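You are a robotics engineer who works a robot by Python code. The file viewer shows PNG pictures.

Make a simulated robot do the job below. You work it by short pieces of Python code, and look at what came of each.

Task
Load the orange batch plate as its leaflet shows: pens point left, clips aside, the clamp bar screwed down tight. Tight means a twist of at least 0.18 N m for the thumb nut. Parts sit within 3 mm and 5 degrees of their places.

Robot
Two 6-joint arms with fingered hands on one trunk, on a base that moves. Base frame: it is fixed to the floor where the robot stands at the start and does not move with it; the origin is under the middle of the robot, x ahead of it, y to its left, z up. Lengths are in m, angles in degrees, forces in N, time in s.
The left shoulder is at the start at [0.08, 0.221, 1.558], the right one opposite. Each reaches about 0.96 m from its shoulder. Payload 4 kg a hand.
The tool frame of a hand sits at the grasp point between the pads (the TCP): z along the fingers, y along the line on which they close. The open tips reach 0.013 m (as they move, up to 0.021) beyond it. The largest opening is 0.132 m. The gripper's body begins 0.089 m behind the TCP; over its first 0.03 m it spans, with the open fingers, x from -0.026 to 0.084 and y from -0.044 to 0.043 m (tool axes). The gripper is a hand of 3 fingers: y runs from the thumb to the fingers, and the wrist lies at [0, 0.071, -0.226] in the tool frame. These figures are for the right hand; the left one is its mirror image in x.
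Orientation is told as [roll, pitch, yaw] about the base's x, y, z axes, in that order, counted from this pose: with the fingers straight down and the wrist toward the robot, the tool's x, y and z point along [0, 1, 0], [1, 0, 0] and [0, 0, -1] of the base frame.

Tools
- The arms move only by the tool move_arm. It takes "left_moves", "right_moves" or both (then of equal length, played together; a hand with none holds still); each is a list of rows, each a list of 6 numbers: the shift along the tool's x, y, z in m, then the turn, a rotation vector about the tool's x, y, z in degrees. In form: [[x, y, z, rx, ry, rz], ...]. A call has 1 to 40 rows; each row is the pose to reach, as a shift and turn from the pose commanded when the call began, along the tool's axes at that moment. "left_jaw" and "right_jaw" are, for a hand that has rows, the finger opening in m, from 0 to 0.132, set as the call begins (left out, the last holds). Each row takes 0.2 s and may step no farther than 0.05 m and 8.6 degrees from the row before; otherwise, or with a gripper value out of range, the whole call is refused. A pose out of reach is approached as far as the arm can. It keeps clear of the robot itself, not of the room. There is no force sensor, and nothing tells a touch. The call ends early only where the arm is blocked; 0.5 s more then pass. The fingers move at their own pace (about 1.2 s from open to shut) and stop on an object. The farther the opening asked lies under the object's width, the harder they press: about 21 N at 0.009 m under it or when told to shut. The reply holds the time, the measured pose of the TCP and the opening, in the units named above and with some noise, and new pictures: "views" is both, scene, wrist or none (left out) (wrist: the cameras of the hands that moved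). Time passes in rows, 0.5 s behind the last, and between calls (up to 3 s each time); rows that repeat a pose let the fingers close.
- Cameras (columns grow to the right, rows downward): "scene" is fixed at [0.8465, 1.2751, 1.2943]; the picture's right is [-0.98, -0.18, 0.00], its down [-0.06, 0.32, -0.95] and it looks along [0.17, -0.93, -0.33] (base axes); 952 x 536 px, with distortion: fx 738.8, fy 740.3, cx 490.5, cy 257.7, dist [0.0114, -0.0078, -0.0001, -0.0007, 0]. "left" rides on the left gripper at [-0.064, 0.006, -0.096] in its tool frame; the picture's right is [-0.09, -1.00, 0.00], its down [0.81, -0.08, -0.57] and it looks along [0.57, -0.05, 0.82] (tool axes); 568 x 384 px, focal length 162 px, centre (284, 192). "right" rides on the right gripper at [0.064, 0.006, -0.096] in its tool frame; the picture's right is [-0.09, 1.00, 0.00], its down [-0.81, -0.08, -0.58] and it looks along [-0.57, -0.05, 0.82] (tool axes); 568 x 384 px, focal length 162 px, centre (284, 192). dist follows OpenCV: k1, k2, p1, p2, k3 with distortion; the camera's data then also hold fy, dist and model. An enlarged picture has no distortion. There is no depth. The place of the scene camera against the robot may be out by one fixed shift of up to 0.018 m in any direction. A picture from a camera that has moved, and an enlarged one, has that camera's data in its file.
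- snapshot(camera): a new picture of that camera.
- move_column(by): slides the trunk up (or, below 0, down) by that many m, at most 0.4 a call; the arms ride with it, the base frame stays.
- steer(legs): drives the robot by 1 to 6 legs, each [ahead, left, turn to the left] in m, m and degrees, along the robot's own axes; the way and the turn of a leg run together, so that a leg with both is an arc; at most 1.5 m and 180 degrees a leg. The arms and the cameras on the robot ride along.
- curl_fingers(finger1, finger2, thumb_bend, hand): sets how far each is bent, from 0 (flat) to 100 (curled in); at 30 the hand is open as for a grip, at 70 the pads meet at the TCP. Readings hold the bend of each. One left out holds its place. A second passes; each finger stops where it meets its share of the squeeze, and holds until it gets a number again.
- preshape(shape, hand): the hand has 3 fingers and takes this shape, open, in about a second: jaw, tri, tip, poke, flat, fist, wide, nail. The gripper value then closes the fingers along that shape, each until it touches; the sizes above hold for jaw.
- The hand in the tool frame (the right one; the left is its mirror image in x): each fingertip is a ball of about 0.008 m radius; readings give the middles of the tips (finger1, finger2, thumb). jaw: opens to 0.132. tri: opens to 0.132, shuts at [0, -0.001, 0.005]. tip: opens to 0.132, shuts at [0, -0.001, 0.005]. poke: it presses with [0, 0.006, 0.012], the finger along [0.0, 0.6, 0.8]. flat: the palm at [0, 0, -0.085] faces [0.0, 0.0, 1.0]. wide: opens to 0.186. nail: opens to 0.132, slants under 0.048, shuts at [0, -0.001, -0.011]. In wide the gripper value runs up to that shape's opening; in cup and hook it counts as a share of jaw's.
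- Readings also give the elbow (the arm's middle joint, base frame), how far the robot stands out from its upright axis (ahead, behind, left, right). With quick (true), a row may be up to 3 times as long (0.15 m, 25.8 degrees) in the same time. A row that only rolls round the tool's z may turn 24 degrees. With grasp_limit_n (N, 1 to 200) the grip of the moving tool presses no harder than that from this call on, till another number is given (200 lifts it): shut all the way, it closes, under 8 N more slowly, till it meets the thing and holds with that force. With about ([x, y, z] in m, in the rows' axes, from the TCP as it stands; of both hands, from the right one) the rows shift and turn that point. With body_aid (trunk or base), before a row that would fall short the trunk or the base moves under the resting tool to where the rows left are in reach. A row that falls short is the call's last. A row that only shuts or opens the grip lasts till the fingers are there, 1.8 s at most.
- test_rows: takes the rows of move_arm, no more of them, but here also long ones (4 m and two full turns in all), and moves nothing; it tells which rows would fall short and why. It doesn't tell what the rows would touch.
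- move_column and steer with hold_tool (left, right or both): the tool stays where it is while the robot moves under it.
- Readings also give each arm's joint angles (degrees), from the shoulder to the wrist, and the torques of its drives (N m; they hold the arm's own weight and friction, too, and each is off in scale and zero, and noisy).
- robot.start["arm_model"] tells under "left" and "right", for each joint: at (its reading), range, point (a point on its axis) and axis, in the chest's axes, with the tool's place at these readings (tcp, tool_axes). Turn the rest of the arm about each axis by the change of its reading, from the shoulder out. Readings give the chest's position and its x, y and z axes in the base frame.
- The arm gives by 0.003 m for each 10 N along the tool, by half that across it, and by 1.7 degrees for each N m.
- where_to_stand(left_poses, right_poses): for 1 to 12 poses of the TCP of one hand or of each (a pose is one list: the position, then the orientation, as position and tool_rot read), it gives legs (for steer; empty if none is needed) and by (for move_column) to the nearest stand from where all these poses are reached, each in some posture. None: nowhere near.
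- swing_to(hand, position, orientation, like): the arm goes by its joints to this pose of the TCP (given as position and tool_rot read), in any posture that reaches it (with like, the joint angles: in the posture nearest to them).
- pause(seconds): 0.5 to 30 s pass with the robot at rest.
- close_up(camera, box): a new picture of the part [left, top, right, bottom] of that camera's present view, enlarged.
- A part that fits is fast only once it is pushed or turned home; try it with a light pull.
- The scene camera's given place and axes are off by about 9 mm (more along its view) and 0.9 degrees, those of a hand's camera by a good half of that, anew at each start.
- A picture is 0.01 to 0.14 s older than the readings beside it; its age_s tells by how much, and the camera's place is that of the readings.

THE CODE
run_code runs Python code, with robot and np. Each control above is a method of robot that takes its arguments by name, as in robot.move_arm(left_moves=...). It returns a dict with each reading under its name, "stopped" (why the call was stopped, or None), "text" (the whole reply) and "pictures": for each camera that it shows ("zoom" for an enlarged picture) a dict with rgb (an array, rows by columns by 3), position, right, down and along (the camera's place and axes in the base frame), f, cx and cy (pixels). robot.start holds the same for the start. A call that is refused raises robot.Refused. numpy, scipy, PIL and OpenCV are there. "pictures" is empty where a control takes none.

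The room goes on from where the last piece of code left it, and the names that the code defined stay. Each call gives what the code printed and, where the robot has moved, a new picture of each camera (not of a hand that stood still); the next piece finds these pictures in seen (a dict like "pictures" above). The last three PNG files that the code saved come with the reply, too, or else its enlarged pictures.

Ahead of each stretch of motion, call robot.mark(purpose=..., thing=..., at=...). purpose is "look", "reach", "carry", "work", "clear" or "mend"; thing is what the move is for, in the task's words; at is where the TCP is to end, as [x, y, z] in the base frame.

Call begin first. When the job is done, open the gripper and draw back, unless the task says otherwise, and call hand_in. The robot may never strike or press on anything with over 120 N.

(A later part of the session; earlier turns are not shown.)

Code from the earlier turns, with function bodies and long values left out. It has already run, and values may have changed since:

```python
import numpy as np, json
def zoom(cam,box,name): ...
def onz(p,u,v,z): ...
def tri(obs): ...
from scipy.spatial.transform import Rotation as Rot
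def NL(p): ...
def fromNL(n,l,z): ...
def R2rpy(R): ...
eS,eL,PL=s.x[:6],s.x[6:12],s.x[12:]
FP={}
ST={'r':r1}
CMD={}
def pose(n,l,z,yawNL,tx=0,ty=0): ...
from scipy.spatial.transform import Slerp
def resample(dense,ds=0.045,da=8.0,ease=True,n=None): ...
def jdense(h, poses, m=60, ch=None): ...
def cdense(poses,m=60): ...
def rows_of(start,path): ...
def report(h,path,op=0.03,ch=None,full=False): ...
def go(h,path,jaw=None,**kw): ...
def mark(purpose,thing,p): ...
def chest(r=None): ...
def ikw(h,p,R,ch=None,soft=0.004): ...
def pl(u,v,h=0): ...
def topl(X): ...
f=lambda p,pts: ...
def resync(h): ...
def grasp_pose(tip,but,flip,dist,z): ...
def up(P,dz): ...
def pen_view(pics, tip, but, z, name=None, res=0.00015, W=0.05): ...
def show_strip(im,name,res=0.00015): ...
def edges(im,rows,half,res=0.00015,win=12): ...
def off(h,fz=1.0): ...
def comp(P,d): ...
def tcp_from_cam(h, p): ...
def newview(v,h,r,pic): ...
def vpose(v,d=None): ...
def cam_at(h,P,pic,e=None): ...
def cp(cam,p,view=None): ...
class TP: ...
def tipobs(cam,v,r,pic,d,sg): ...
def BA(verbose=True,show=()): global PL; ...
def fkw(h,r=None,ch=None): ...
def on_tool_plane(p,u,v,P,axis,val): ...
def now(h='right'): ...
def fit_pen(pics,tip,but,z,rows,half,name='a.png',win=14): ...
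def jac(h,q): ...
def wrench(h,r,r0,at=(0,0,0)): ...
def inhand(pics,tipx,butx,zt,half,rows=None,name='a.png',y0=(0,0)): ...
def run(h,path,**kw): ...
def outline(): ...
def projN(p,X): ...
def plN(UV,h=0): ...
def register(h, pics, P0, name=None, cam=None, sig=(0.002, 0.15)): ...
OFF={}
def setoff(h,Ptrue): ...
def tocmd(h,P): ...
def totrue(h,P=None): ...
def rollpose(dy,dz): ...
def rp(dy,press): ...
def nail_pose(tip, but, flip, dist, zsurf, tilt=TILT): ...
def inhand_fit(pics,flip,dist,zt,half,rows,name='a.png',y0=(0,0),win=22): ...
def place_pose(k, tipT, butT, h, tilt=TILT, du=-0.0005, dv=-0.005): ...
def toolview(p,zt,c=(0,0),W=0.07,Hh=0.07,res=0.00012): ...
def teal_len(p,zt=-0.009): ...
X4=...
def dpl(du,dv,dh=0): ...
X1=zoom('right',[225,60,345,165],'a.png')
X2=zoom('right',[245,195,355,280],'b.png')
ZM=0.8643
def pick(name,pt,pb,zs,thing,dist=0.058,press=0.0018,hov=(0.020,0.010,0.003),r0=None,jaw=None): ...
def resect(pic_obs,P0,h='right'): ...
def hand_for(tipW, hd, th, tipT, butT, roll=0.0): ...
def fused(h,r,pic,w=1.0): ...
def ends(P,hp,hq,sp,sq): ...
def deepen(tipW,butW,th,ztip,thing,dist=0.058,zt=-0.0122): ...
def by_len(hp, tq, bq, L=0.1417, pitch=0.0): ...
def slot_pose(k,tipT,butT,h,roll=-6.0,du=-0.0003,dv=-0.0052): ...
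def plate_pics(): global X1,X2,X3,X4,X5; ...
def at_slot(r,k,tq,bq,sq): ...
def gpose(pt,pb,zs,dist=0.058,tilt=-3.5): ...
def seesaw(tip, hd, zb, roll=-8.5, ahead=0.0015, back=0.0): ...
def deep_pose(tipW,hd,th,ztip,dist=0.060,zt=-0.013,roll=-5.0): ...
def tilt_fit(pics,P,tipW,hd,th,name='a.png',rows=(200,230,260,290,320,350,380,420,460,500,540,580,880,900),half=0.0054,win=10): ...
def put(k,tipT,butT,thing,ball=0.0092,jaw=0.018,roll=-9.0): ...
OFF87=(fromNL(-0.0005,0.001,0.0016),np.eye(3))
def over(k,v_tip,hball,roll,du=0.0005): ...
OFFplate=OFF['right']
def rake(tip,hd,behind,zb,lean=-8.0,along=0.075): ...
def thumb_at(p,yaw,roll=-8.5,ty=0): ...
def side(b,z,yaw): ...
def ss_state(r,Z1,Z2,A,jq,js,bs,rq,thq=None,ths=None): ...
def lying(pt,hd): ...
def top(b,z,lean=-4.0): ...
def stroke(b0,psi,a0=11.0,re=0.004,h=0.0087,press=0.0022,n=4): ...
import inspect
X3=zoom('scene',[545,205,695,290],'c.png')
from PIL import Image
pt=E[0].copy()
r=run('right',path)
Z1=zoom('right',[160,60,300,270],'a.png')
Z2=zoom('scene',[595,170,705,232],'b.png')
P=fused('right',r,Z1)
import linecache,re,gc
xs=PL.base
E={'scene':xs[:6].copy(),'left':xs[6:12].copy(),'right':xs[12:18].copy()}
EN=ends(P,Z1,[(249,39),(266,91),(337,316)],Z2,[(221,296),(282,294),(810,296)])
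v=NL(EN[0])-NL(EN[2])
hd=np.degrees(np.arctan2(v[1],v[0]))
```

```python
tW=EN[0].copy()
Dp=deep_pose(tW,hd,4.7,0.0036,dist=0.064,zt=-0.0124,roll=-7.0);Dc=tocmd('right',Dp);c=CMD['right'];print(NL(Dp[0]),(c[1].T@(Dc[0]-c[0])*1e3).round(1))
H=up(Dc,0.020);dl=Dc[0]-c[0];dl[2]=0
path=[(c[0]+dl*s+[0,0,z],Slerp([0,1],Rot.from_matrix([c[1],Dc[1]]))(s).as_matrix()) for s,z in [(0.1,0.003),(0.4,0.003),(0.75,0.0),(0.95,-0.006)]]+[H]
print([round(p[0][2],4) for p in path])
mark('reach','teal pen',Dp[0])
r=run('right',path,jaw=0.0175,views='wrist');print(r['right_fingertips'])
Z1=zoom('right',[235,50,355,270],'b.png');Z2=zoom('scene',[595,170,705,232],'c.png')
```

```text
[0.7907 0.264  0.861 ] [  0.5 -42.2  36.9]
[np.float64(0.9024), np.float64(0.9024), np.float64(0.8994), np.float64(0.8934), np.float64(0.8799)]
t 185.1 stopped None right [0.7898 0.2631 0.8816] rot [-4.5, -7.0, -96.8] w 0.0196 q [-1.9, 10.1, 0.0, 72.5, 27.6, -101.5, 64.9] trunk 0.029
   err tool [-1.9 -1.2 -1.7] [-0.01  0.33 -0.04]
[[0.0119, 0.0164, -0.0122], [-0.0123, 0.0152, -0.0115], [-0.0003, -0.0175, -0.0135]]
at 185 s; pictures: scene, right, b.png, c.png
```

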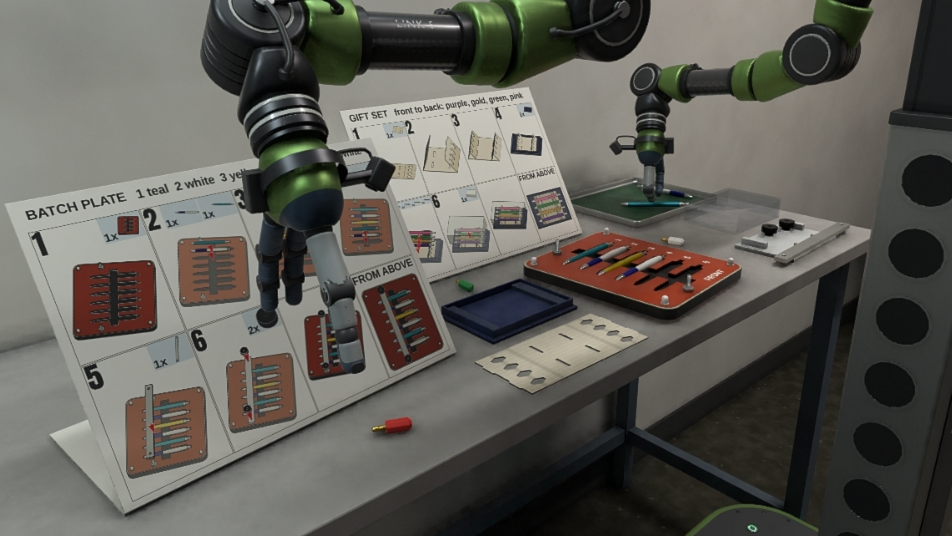

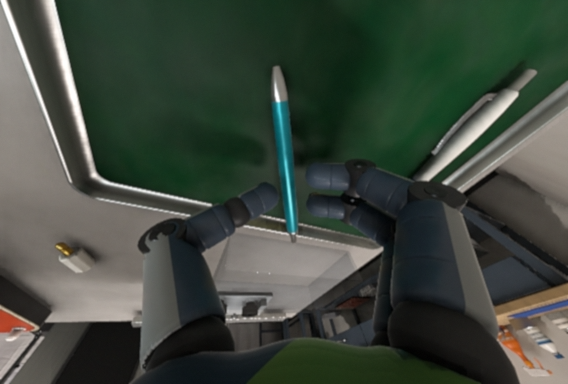

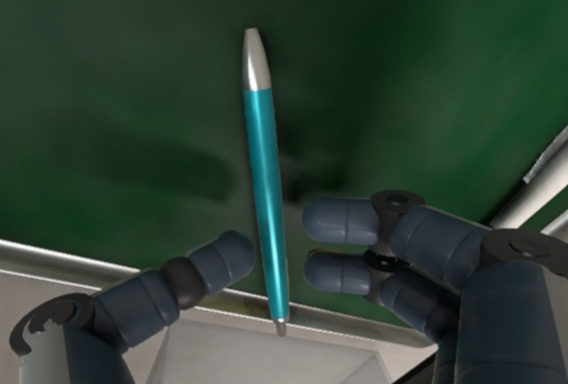

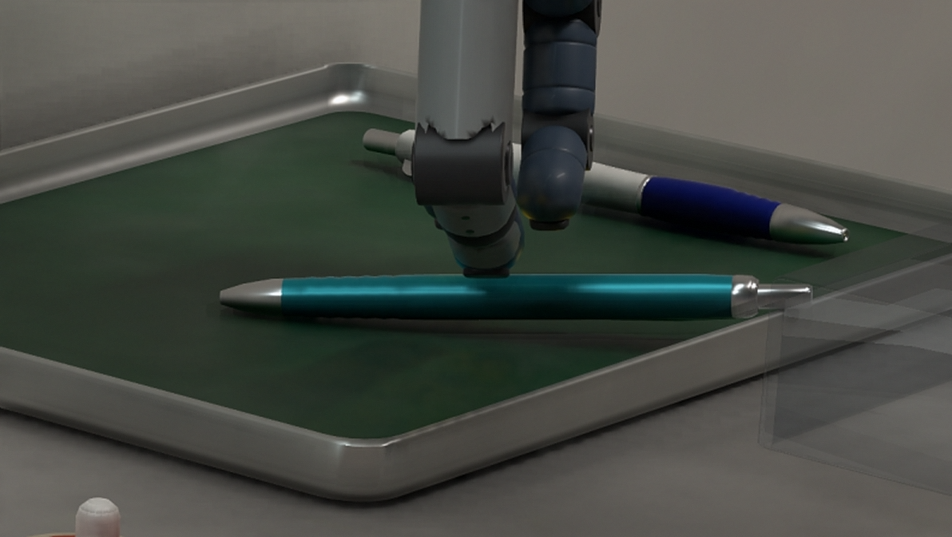

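```python
Z3=zoom('right',[255,185,335,250],'a.png')
import cv2
im=Z3['rgb'].astype(float);im=255*(im/255)**0.55;Image.fromarray(cv2.resize(im.astype(np.uint8),None,fx=1.7,fy=1.7,interpolation=cv2.INTER_CUBIC)).save('a.png')
Z4=zoom('scene',[640,190,700,220],'b.png')
```

```text
at 185 s; pictures: a.png, b.png
```

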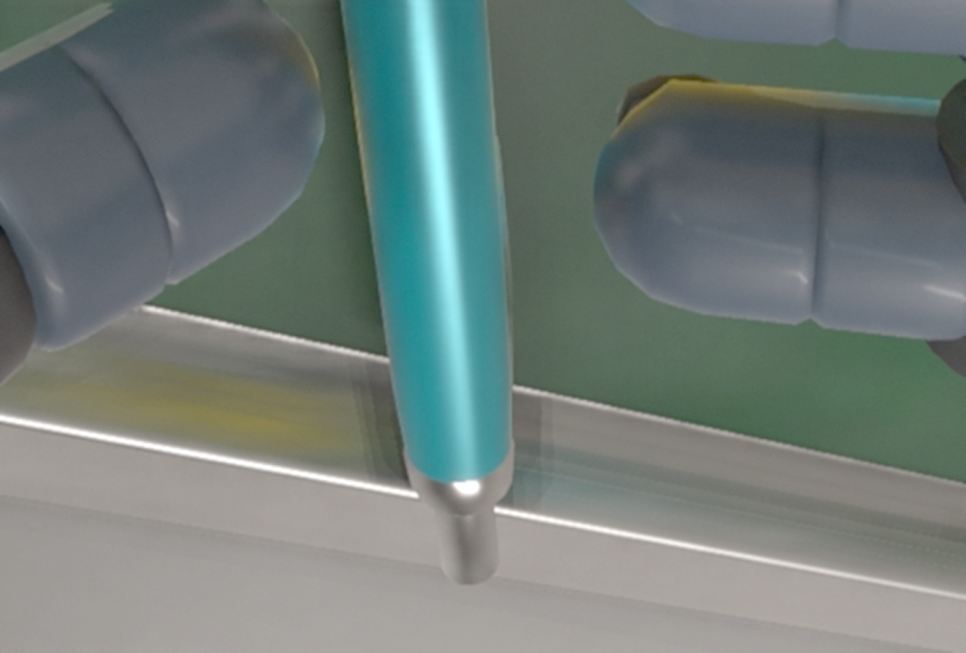

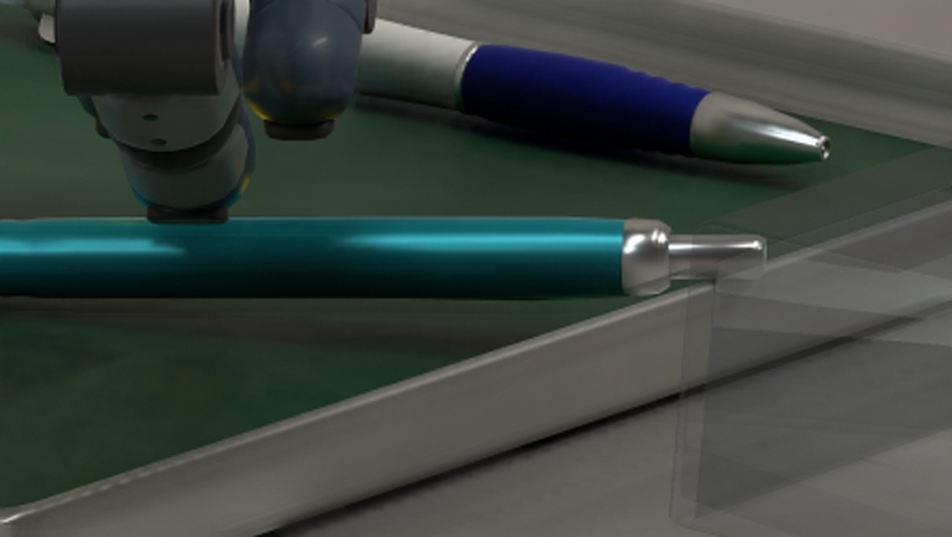

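```python
P=fused('right',r,Z1);print(NL(P[0]),NL(totrue('right')[0]))
EN=ends(P,Z1,[(251,30),(258,90),(282,334)],Z2,[(221,296),(282,294),(810,296)])
t2,b2=tilt_fit([Z1],P,EN[0]-[0,0,0.0004],hd,4.7,half=0.0052,rows=(200,230,260,290,320,350,380,420,460,500,540,580,620,660,700,740))
print(NL(t2),NL(b2),(P[1].T@(t2-P[0])*1e3).round(1),(P[1].T@(b2-P[0])*1e3).round(1))
cpos=cam_at('right',P,Z1)['position'];d,nb=lying(pt,hd);print('view angle',np.degrees(np.arctan2((cpos-EN[0])@nb,cpos[2]-EN[0][2])))
```

```text
[0.7896 0.264  0.8813] [0.7907 0.264  0.881 ]
world [0.8459 0.2979 0.8684] above mat 4.1 tool [66.5 -3.2  7.2] miss 1.5
world [0.8327 0.2902 0.8701] above mat 5.8 tool [51.1 -2.9  6.8] miss 0.8
world [0.7226 0.2287 0.8796] above mat 15.3 tool [-75.4  -2.6   7.4] miss 0.9
len 0.01537440758427709
[[200.0, -0.0, 9.7], [230.0, 0.0, 10.1], [260.0, 0.1, 10.2], [290.0, 0.0, 10.4], [320.0, -0.0, 10.6], [350.0, 0.0, 10.6], [380.0, 0.1, 11.0], [420.0, 0.1, 11.4], [460.0, -0.1, 11.4], [500.0, -0.4, 10.8], [540.0, -0.4, 10.7], [580.0, -0.1, 11.7], [620.0, -0.0, 11.6], [660.0, 0.1, 11.9], [700.0, 0.2, 11.9], [740.0, 0.3, 11.8]]
[0.8459 0.2979 0.868 ] [0.7224 0.229  0.8797] [66.5 -3.3  7.6] [-75.4  -3.    7.4]
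view angle -4.816268084405496
at 185 s; pictures: a.png
```

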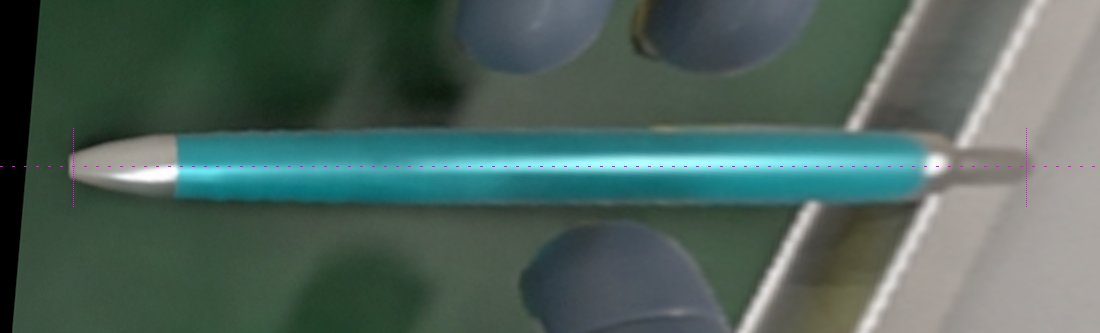

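```python
setoff('right',P);tW=t2.copy();v=NL(t2-b2);hd=np.degrees(np.arctan2(v[1],v[0]))
Dp=deep_pose(tW,hd,4.7,0.0036,dist=0.064,zt=-0.0126,roll=-6.0);Dc=tocmd('right',Dp);c=CMD['right'];print((c[1].T@(Dc[0]-c[0])*1e3).round(1))
r0=r
r=run('right',[up(Dc,z) for z in (0.014,0.006,0.002,0.0)],views='wrist');print(r['right_fingertips'],wrench('right',r,r0)[0])
Z1=zoom('right',[235,50,355,270],'b.png');Z2=zoom('scene',[595,170,705,232],'c.png')
tT,bT,bk=inhand_fit([Z1],False,0.064,-0.0126,0.0054,[200,230,260,290,320,350,380,420,460,500,880,900],'a.png',win=12);print(tT,bT)
```

```text
[ 2.5 -2.6 20.2]
t 186.6 stopped None right [0.7906 0.2652 0.8625] rot [-4.9, -5.8, -96.7] w 0.0173 q [-1.6, 12.1, 0.0, 66.2, 28.1, -98.7, 62.8] trunk 0.029
   err tool [-1.2 -2.3 -3.3] [ 0.22  0.04 -0.09]
[[0.0121, 0.0169, -0.0109], [-0.0125, 0.0171, -0.0106], [0.0007, -0.0163, -0.0136]] [-2.7 -1.1 -8.5]
[[200.0, 0.1, 9.6], [230.0, 0.1, 10.0], [260.0, 0.1, 10.2], [290.0, 0.0, 10.3], [320.0, 0.0, 10.3], [350.0, 0.1, 10.5], [380.0, -0.1, 10.8], [420.0, -0.1, 10.9], [460.0, 0.0, 11.2], [500.0, -0.2, 10.8], [880.0, 0.1, 10.5], [900.0, 0.1, 10.5]]
[ 0.0639 -0.     -0.0126] [-0.0779 -0.0002 -0.0126]
at 187 s; pictures: scene, right, b.png, c.png, a.png
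```

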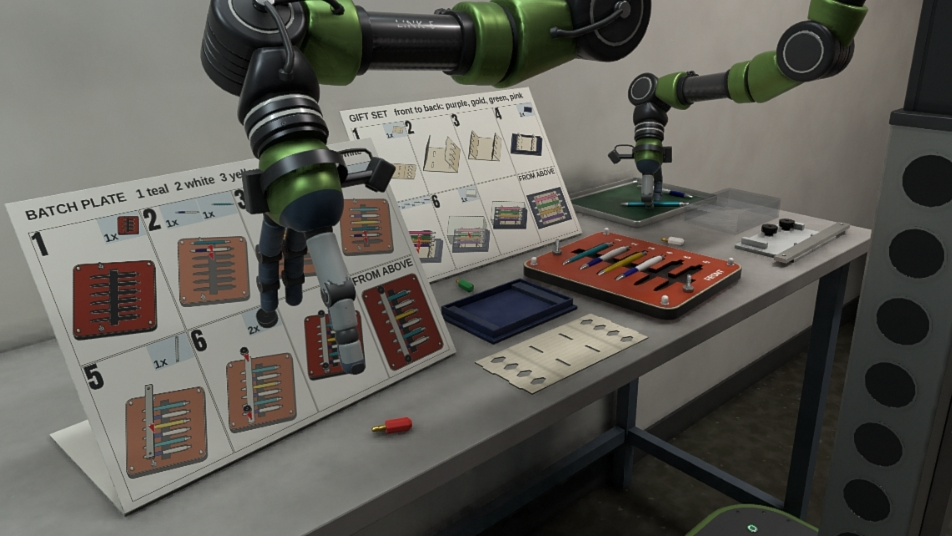

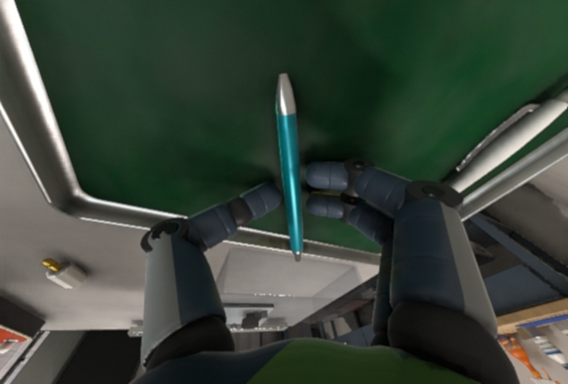

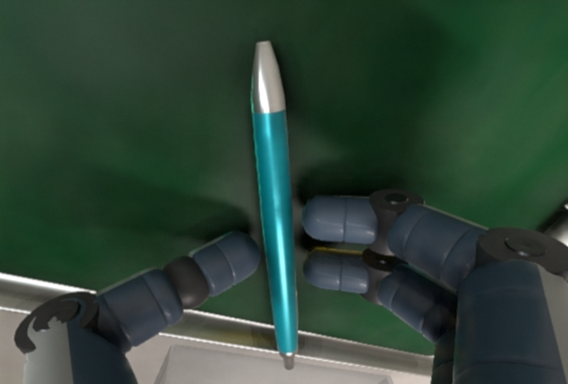

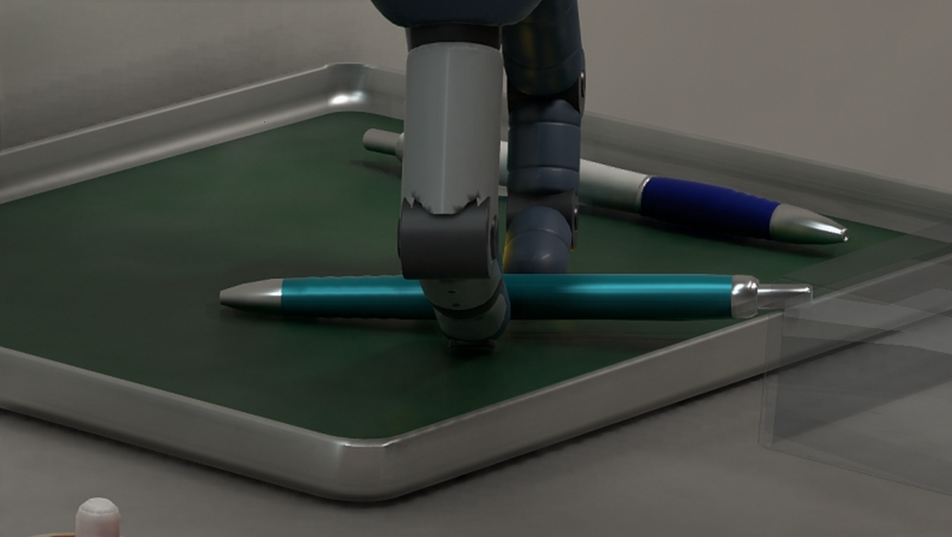

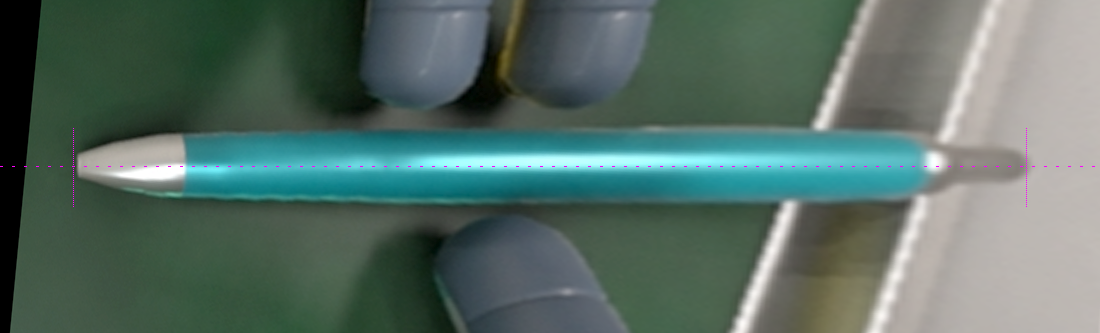

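```python
r=go('right',[Dc],jaw=0.0,grasp_limit_n=4.5);print(r['right_fingertips'])
tipT,butT=np.array([0.0635,-0.0005,-0.0126]),np.array([-0.0785,-0.0002,-0.0126])
c=CMD['right'];OFFkeep=OFF['right'];S=slot_pose(5,tipT,butT,0.020,roll=-7.0)
mark('carry','teal pen',S[0])
r=go('right',[(c[0]+fromNL(0.001,0,0.006),c[1]),(c[0]+fromNL(0.003,0.001,0.018),c[1])],views='wrist');print(r['right_fingertips'])
Z1=zoom('right',[235,50,355,270],'b.png');Z2=zoom('scene',[595,170,705,232],'c.png')
tT,bT,bk=inhand_fit([Z1],False,0.064,-0.0126,0.0054,[200,230,260,290,320,350,380,880,900],'a.png',win=12);print(tT,bT)
```

```text
t 187.6 stopped None right [0.7921 0.2653 0.8617] rot [-5.0, -5.9, -96.6] w 0.0108 q [-1.6, 12.1, 0.0, 66.1, 28.1, -98.5, 62.8] trunk 0.029
   err tool [ 0.3 -1.8 -2.6] [ 0.11 -0.04 -0.18]
[[0.0117, 0.0112, -0.0104], [-0.0117, 0.0118, -0.011], [0.0005, -0.0123, -0.0141]]
t 188.7 stopped None right [0.7948 0.2649 0.8772] rot [-5.1, -5.9, -96.6] w 0.0078 q [-1.7, 11.6, 0.0, 69.5, 28.2, -101.0, 64.3] trunk 0.029
   err tool [-0.5 -1.   0.1] [ 0.11 -0.14 -0.18]
[[0.0117, 0.0112, -0.0104], [-0.0117, 0.0118, -0.011], [-0.0003, -0.0118, -0.012]]
[[200.0, 0.1, 9.6], [230.0, 0.0, 10.0], [260.0, 0.1, 10.2], [290.0, -0.0, 10.3], [320.0, -0.0, 10.4], [350.0, -0.0, 10.6], [380.0, -0.2, 10.5], [880.0, -0.2, 9.6], [900.0, -0.4, 9.5]]
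[ 0.0639  0.0006 -0.0126] [-0.0779 -0.0022 -0.0126]
at 189 s; pictures: scene, right, b.png, c.png, a.png
```

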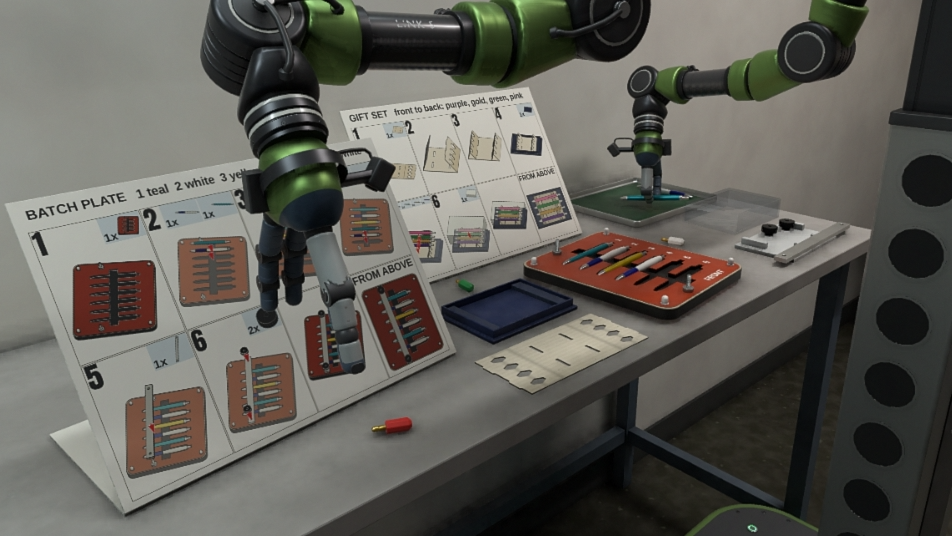

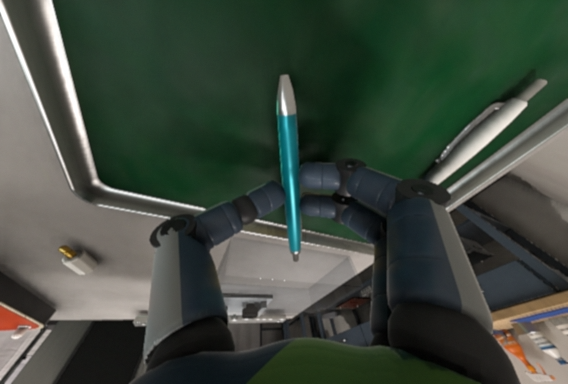

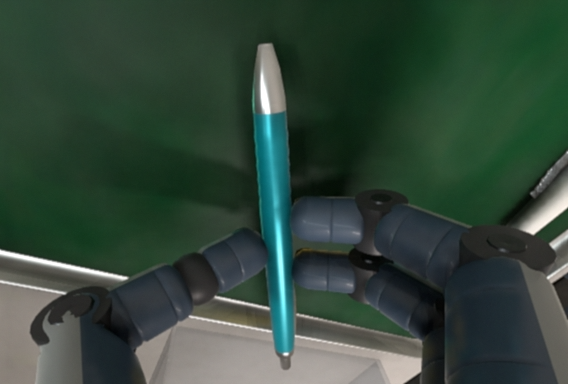

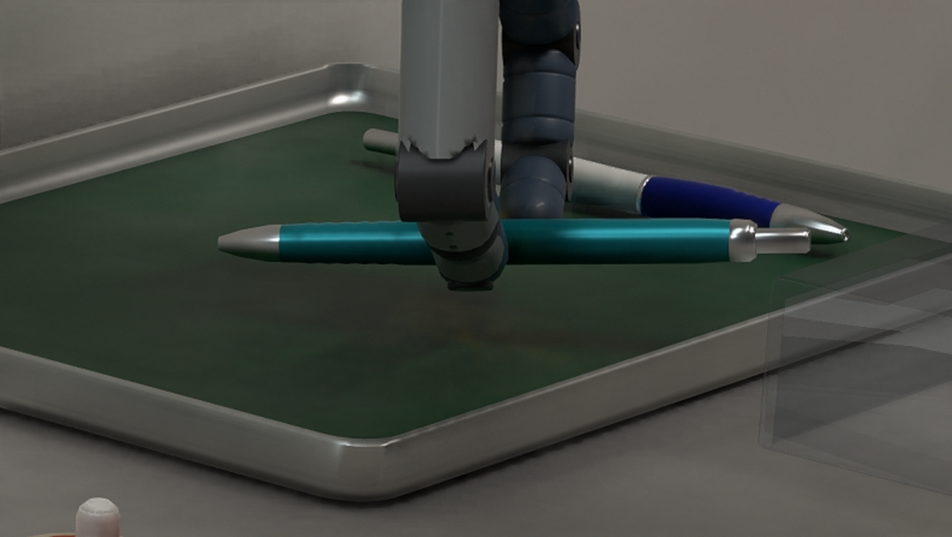

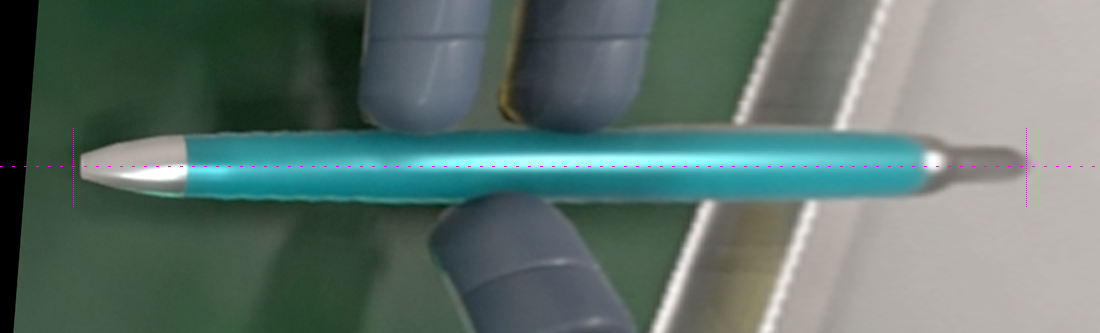

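```python
tipT,butT=np.array([0.0630,0.0006,-0.0126]),np.array([-0.0785,-0.0022,-0.012])
c=CMD['right'];OFF['right']=OFFplate
S=slot_pose(5,tipT,butT,0.020,roll=-8.0);Sc=tocmd('right',S);print(NL(S[0]))
vias=[c,pose(0.778,0.29,0.912,-58,-4,-5),pose(0.70,0.41,0.925,-38,-5,-3),pose(0.58,0.585,0.917,-6,-7),Sc]
path=resample(jdense('right',vias),ds=0.049,da=8.4);report('right',path)
print(min((p[0]+p[1]@butT)[2] for p in path),min((p[0]+p[1]@tipT)[2] for p in path))
for p in path: print(NL(p[0]+p[1]@tipT).round(3),NL(p[0]+p[1]@butT).round(3))
```

```text
[0.5333 0.6142 0.8906]
right 11 rows, joint margin 6.5 {'wall': 0.086, 'leaf2': 0.096, 'leaf1': 0.309, 'box': 0.061, 'nuts': 0.111, 'studs': 0.03}
0.9031366959386752 0.9032179398567718
[0.842 0.308 0.903] [0.719 0.24  0.915]
[0.819 0.347 0.926] [0.702 0.269 0.936]
[0.789 0.393 0.932] [0.681 0.302 0.94 ]
[0.756 0.437 0.934] [0.66  0.333 0.941]
[0.724 0.482 0.934] [0.642 0.367 0.941]
[0.694 0.528 0.935] [0.627 0.403 0.94 ]
[0.663 0.571 0.935] [0.611 0.44  0.938]
[0.627 0.612 0.934] [0.592 0.475 0.934]
[0.587 0.647 0.93 ] [0.569 0.507 0.929]
[0.547 0.669 0.914] [0.549 0.528 0.913]
[0.528 0.676 0.904] [0.54  0.535 0.903]
at 189 s; pictures: none, as the robot has not moved
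```

```python
r=run('right',path,views='wrist');print(r['right_fingertips']);plate_pics()
```

```text
t 191.4 stopped None right [0.5377 0.6139 0.8904] rot [-0.1, -8.3, -30.9] w 0.0079 q [-65.1, 9.5, 0.0, 74.9, 27.3, -100.6, 60.5] trunk 0.029
   err tool [0.2 1.5 1.3] [-0.14 -0.04  0.29]
[[0.0117, 0.0112, -0.0104], [-0.0117, 0.0118, -0.011], [0.0005, -0.0121, -0.0131]]
at 191 s; pictures: scene, right, a.png, b.png, c.png
```

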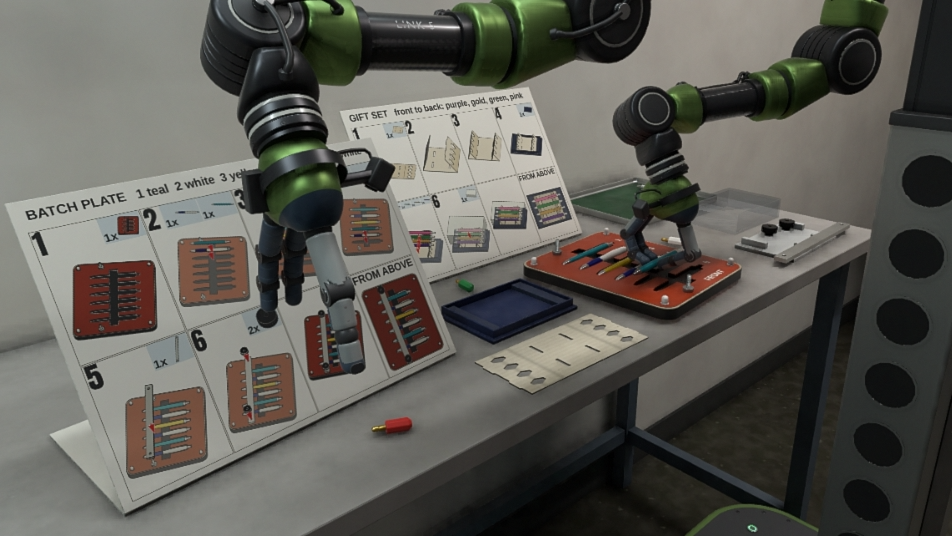

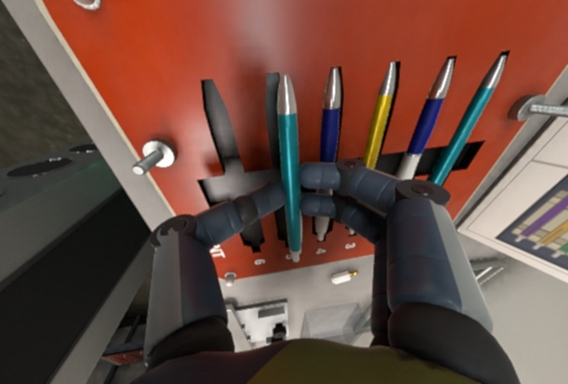

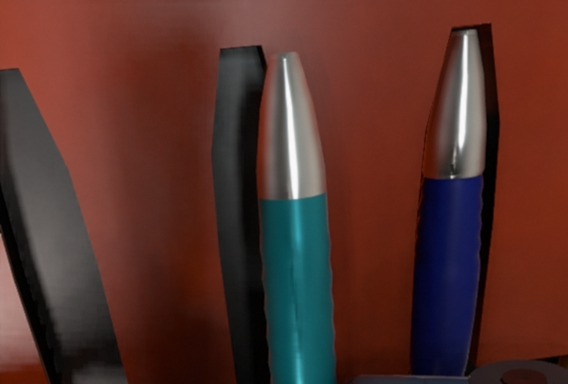

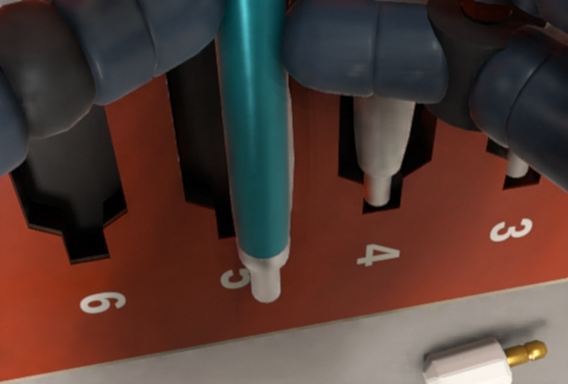

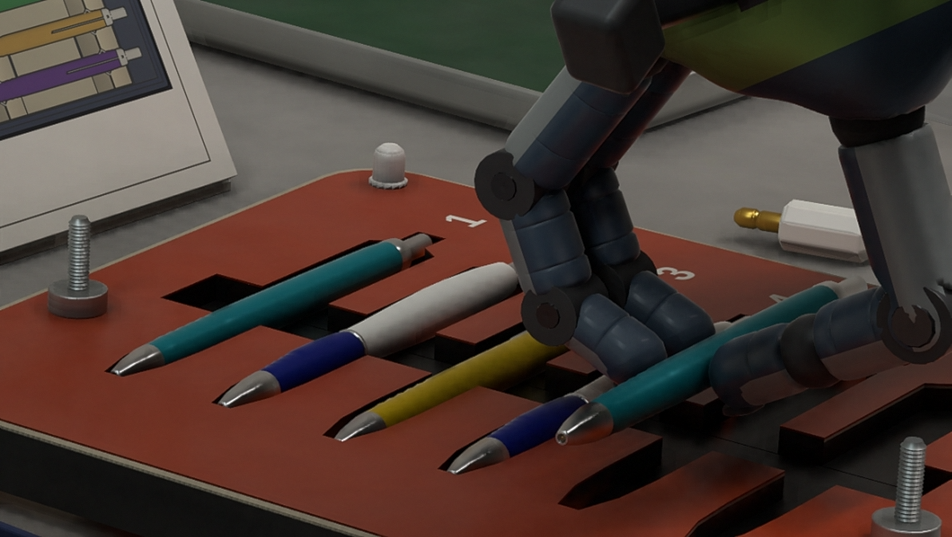

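```python
tipT,butT=at_slot(r,5,(285,54),(266,291),(562,438))
x1=cam_at('right',totrue('right'),X1);x2=cam_at('right',totrue('right'),X2)
print('slot5 tip end',[(topl(onz(x1,*q,PL[2]))*1e3).round(1) for q in [(220,48),(262,45)]],'slot5 rear',[(topl(onz(x2,*q,PL[2]))*1e3).round(1) for q in [(219,239),(183,201)]],'slot6 rear',[(topl(onz(x2,*q,PL[2]))*1e3).round(1) for q in [(71,264),(108,258)]])
```

```text
register: n 234 inl 219 med 0.116 d mm [ 0.94  0.04 -0.32] deg [-0.09 -0.12 -0.2 ]
off [ 0.0003  0.0018 -0.0018]
tip tool [63.3  0.8 -9.7] miss 0.6
but tool [-78.7  -1.7 -10.2]
tip [ 3.7 66.7 16.4] but [  3.3 -75.3  17.1] balls [np.float64(18.8), np.float64(19.5), np.float64(18.1)]
slot5 tip end [array([-53.8,  68.4,   0. ]), array([-47.8,  68.3,   0. ])] slot5 rear [array([-55.3, -78.9,   0. ]), array([-62.1, -63.5,   0. ])] slot6 rear [array([-89.4, -78.7,   0. ]), array([-81. , -78.8,   0. ])]
at 191 s; pictures: none, as the robot has not moved
```

```python
def put(k,tipT,butT,thing,ball=0.0092,jaw=0.018,roll=-9.0,du=-0.0003,dv=-0.006):
    tf=np.array([[0.012,0.012,-0.011],[-0.012,0.012,-0.011]])
    S=slot_pose(k,tipT,butT,0.0,roll=roll,du=du,dv=dv);h=ball-min(topl(S[0]+S[1]@t)[2] for t in tf);print('pen axis at release %.1f mm'%(h*1e3))
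    S=slot_pose(k,tipT,butT,h,roll=roll,du=du,dv=dv);Sc=tocmd('right',S);r0=ST['r'];mark('carry',thing,S[0])
    r=run('right',[up(Sc,0.003),Sc]);print('F',wrench('right',r,r0)[0])
    mark('clear',thing,S[0]+[0,0,0.02])
    return go('right',[Sc],jaw=jaw,views='wrist')
r=put(5,tipT,butT,'teal pen',ball=0.0088,roll=-11.0,du=0.0002);plate_pics()
```

```text
pen axis at release 5.4 mm
t 192.3 stopped None right [0.5322 0.6128 0.8791] rot [0.1, -10.7, -30.4] w 0.0079 q [-66.6, 8.4, 0.0, 74.8, 25.4, -97.7, 60.3] trunk 0.029
   err tool [ 1.2 -1.3  0.9] [ 0.11 -0.02 -0.09]
F [ 0.4 -0.1 -0.4]
t 193.4 stopped None right [0.5322 0.613  0.8793] rot [0.1, -10.7, -30.4] w 0.0163 q [-66.6, 8.4, 0.0, 74.8, 25.4, -97.7, 60.3] trunk 0.029
   err tool [ 1.5 -1.1  0.7] [ 0.11 -0.02 -0.09]
at 193 s; pictures: scene, right, a.png, b.png, c.png
```

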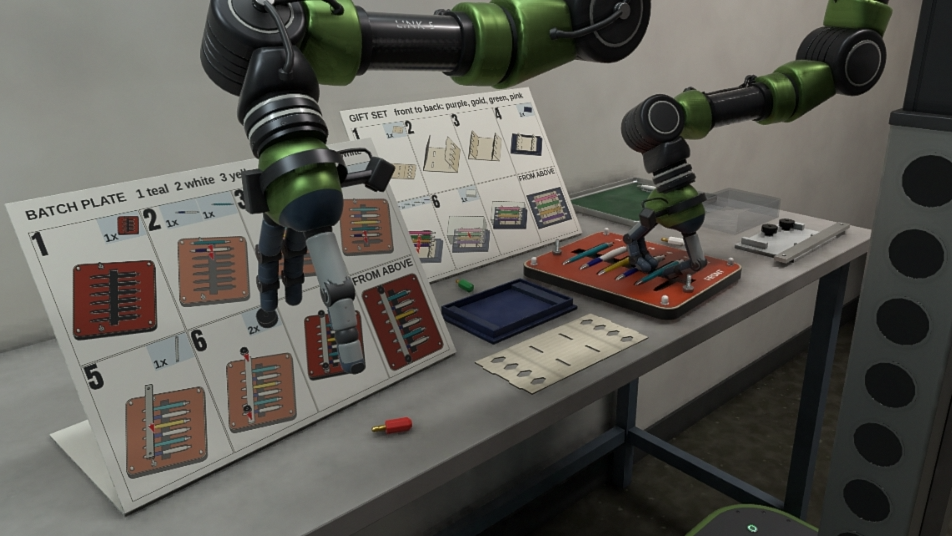

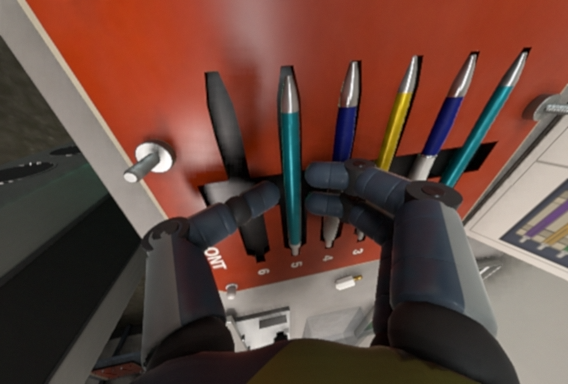

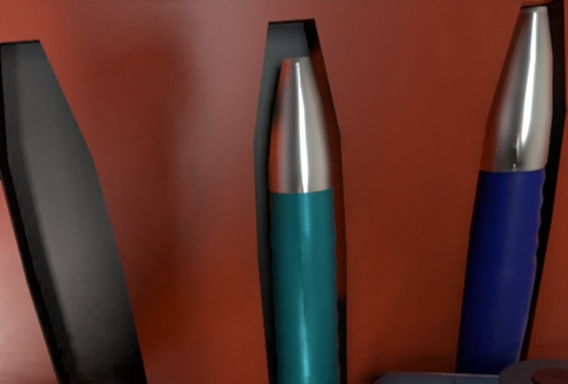

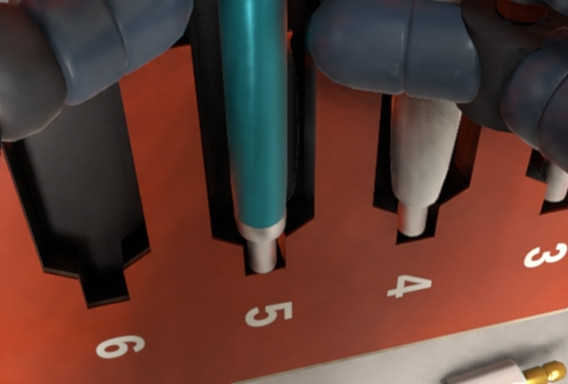

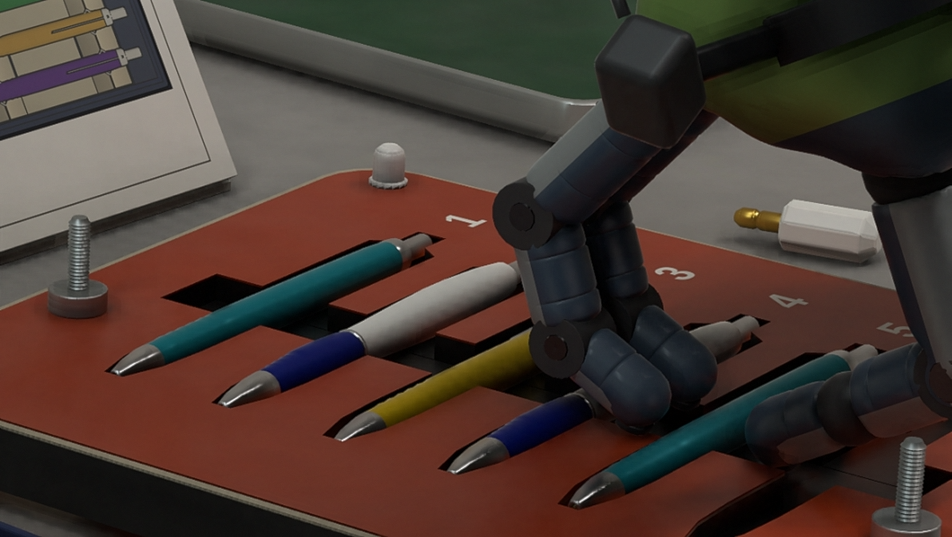

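```python
P=register('right',[X4,X1,X2],fused('right',r,X4));setoff('right',P);print('off',NL(OFF['right'][0]))
for nm,hp,hq,sq in [('tip',X1,(296,59),(573,503)),('junction',X1,(302,191),(615,481)),('button',X2,(262,263),(871,353))]:
    X,e=tri([(cam_at('right',P,hp),*hq),(cp('scene',X3),*sq)]);print(nm,((topl(X)-[-1.5*PL[4],0,0])*1e3).round(1),round(e[0]*2e3,1))
for nm,hp,hq,sq in [('tip4',X1,(533,8),(452,471)),('button4',X2,(412,229),(752,322))]:
    X,e=tri([(cam_at('right',P,hp),*hq),(cp('scene',X3),*sq)]);print(nm,((topl(X)-[-0.5*PL[4],0,0])*1e3).round(1),round(e[0]*2e3,1))
Z3=zoom('right',[262,200,332,265],'a.png')
im=Z3['rgb'].astype(float);im=255*(im/255)**0.5;Image.fromarray(cv2.resize(im.astype(np.uint8),None,fx=1.7,fy=1.7,interpolation=cv2.INTER_CUBIC)).save('a.png')
Z4=zoom('scene',[630,245,695,288],'b.png')
```

```text
register: n 300 inl 267 med 0.129 d mm [-0.92  0.3  -0.36] deg [0.24 0.14 0.04]
off [-0.0016  0.0014 -0.0017]
tip [ 0.6 64.3 -0.3] 0.1
junction [-0.3 48.5  1. ] 1.5
button [ -0.5 -77.2  -1. ] 0.7
tip4 [-1.2 67.7  0.4] 0.0
button4 [ -1.7 -73.2   0.9] 0.7
at 193 s; pictures: a.png, b.png
```

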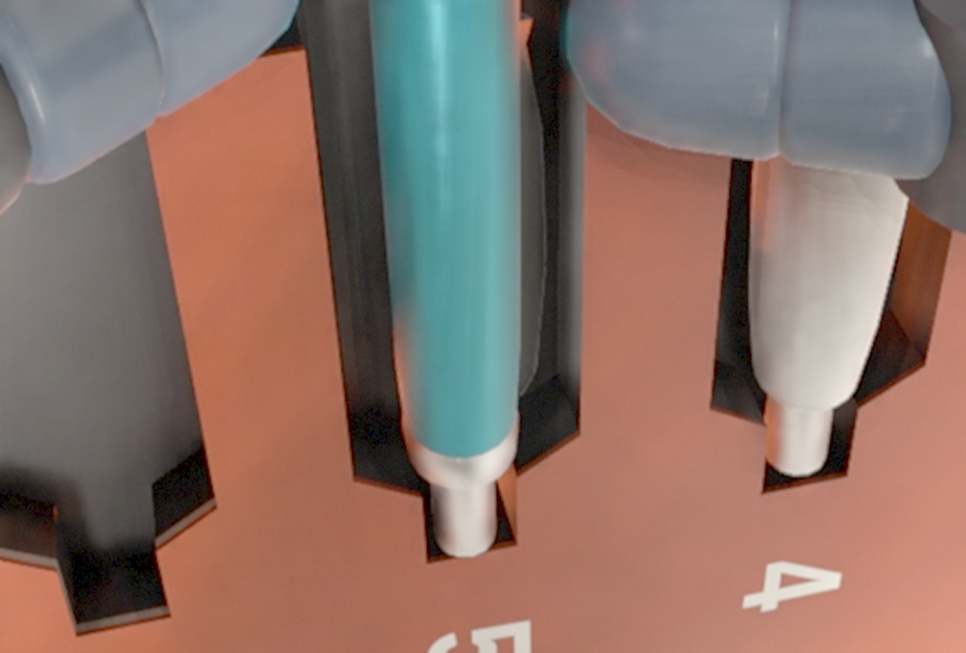

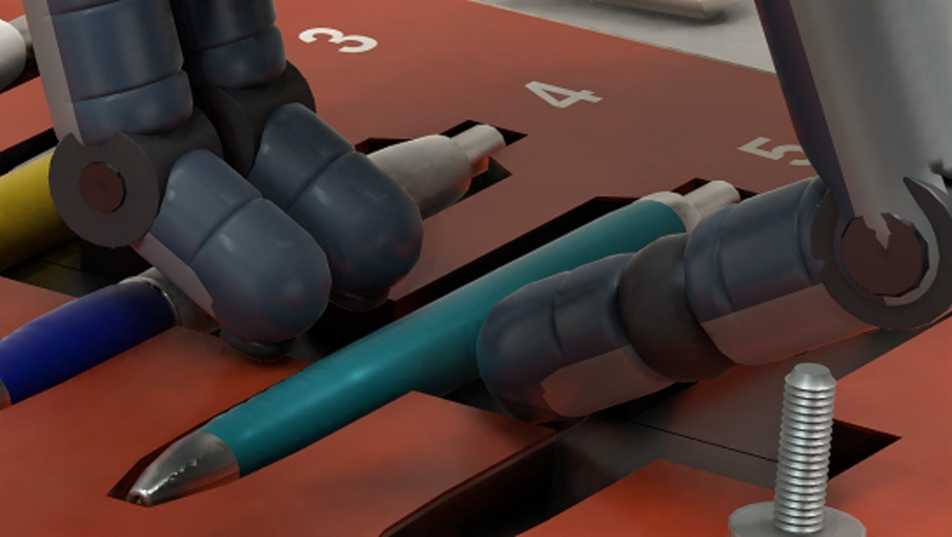

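```python
OFFplate=OFF['right']
pt=np.r_[FP['wCtip'][:2],ZM+0.006];pb=np.r_[FP['wCbut'][:2],ZM+0.006];print(NL(pt),NL(pb),NL(OFF87[0]))
G=gpose(pt,pb,ZM,0.058,-6.0);print(NL(G[0]),R2rpy(G[1])+[0,0,36.5],ikw('right',*G))
c=CMD['right'];OFF['right']=OFF87;Hc=tocmd('right',up(G,0.028));OFF['right']=OFFplate
vias=[up(c,0.008),up(c,0.026),pose(0.62,0.52,0.935,14,-17),pose(0.72,0.38,0.94,32,-23),pose(0.795,0.23,0.925,66,-11),Hc]
path=[up(c,0.008)]+resample(jdense('right',vias),ease=True,da=8.3)
report('right',path,full=True)
print(robot.test_rows(right_moves=rows_of(c,path))['text'])
```

```text
[0.7655 0.147  0.8703] [0.9058 0.1518 0.8703] [-0.0005  0.001   0.0016]
[0.8234 0.1515 0.8609] [ 0.     -6.     91.9643] [  3.2823  10.6071   0.      67.7474 -34.5669 -77.4494 -87.9686]
[0.533 0.612 0.888] [  0. -11.   6.] [-66.   8.   0.  77.  26. -99.  61.]
[0.534 0.61  0.91 ] [  0. -11.   6.] [ -66.    7.    0.   82.   26. -103.   62.]
[0.56  0.582 0.929] [  0. -13.  10.] [ -62.    4.    0.   89.   23. -108.   56.]
[0.59  0.549 0.933] [ -0. -15.  12.] [ -57.    1.    0.   92.   19. -111.   49.]
[0.622 0.518 0.935] [  0. -17.  14.] [ -51.   -1.    0.   95.   15. -112.   40.]
[0.655 0.488 0.937] [  1. -20.  17.] [ -45.   -3.    0.   97.   11. -112.   30.]
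[0.683 0.453 0.939] [  1. -22.  21.] [ -38.   -4.    0.   99.    7. -112.   18.]
[0.705 0.414 0.94 ] [  1. -23.  26.] [ -31.   -5.    0.  100.    2. -112.    5.]
[0.723 0.373 0.94 ] [ -0. -23.  33.] [ -24.   -6.    0.  101.   -3. -112.  -11.]
[0.745 0.337 0.938] [ -2. -21.  42.] [ -18.   -4.    0.   99.   -9. -111.  -26.]
[0.768 0.304 0.936] [ -3. -19.  50.] [ -13.   -1.    0.   95.  -15. -110.  -39.]
[0.786 0.271 0.932] [ -2. -15.  57.] [  -9.    3.    0.   91.  -20. -108.  -52.]
[0.795 0.238 0.927] [ -1. -12.  64.] [  -5.    5.    0.   86.  -25. -105.  -63.]
[0.798 0.207 0.918] [ 1. -9. 72.] [  -2.    7.    0.   83.  -29. -101.  -73.]
[0.808 0.181 0.906] [ 1. -8. 80.] [  1.   8.   0.  79. -31. -94. -81.]
[0.819 0.16  0.894] [ 0. -7. 88.] [  3.   9.   0.  76. -33. -86. -88.]
[0.824 0.151 0.887] [ 0. -6. 92.] [  3.   9.   0.  74. -34. -81. -91.]
right 17 rows, joint margin 3.0 {'wall': 0.095, 'leaf2': 0.107, 'leaf1': 0.313, 'box': 0.045, 'nuts': 0.101, 'studs': 0.026}
every row is in reach
right fingertips at the last pose, as now bent (base frame): [[0.75, -0.348, 0.899], [0.77, -0.362, 0.899], [0.741, -0.383, 0.898]]
at 193 s; pictures: scene
```

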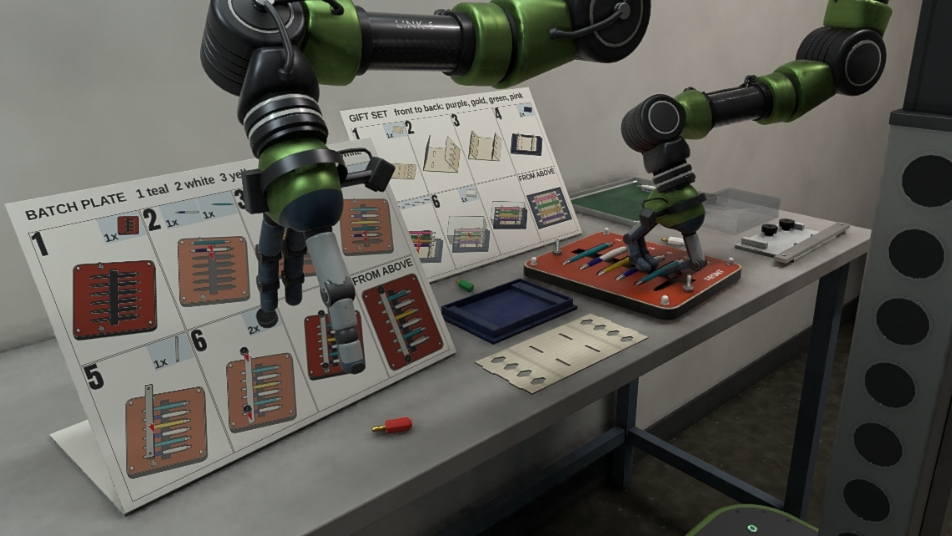

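```python
mark('reach','white pen',G[0])
r=run('right',path,views='wrist');OFF['right']=OFF87
Z1=zoom('right',[235,50,355,270],'b.png');Z2=zoom('scene',[605,168,705,224],'c.png');Z3=zoom('right',[170,20,400,175],'a.png')
```

```text
t 197.4 stopped None right [0.822  0.1515 0.8883] rot [0.0, -6.1, 55.4] w 0.0168 q [3.0, 8.9, 0.0, 75.3, -34.0, -82.2, -90.9] trunk 0.029
   err tool [ 1.8  1.1 -0.8] [-0.1  -0.01  0.06]
at 197 s; pictures: scene, right, b.png, c.png, a.png
```

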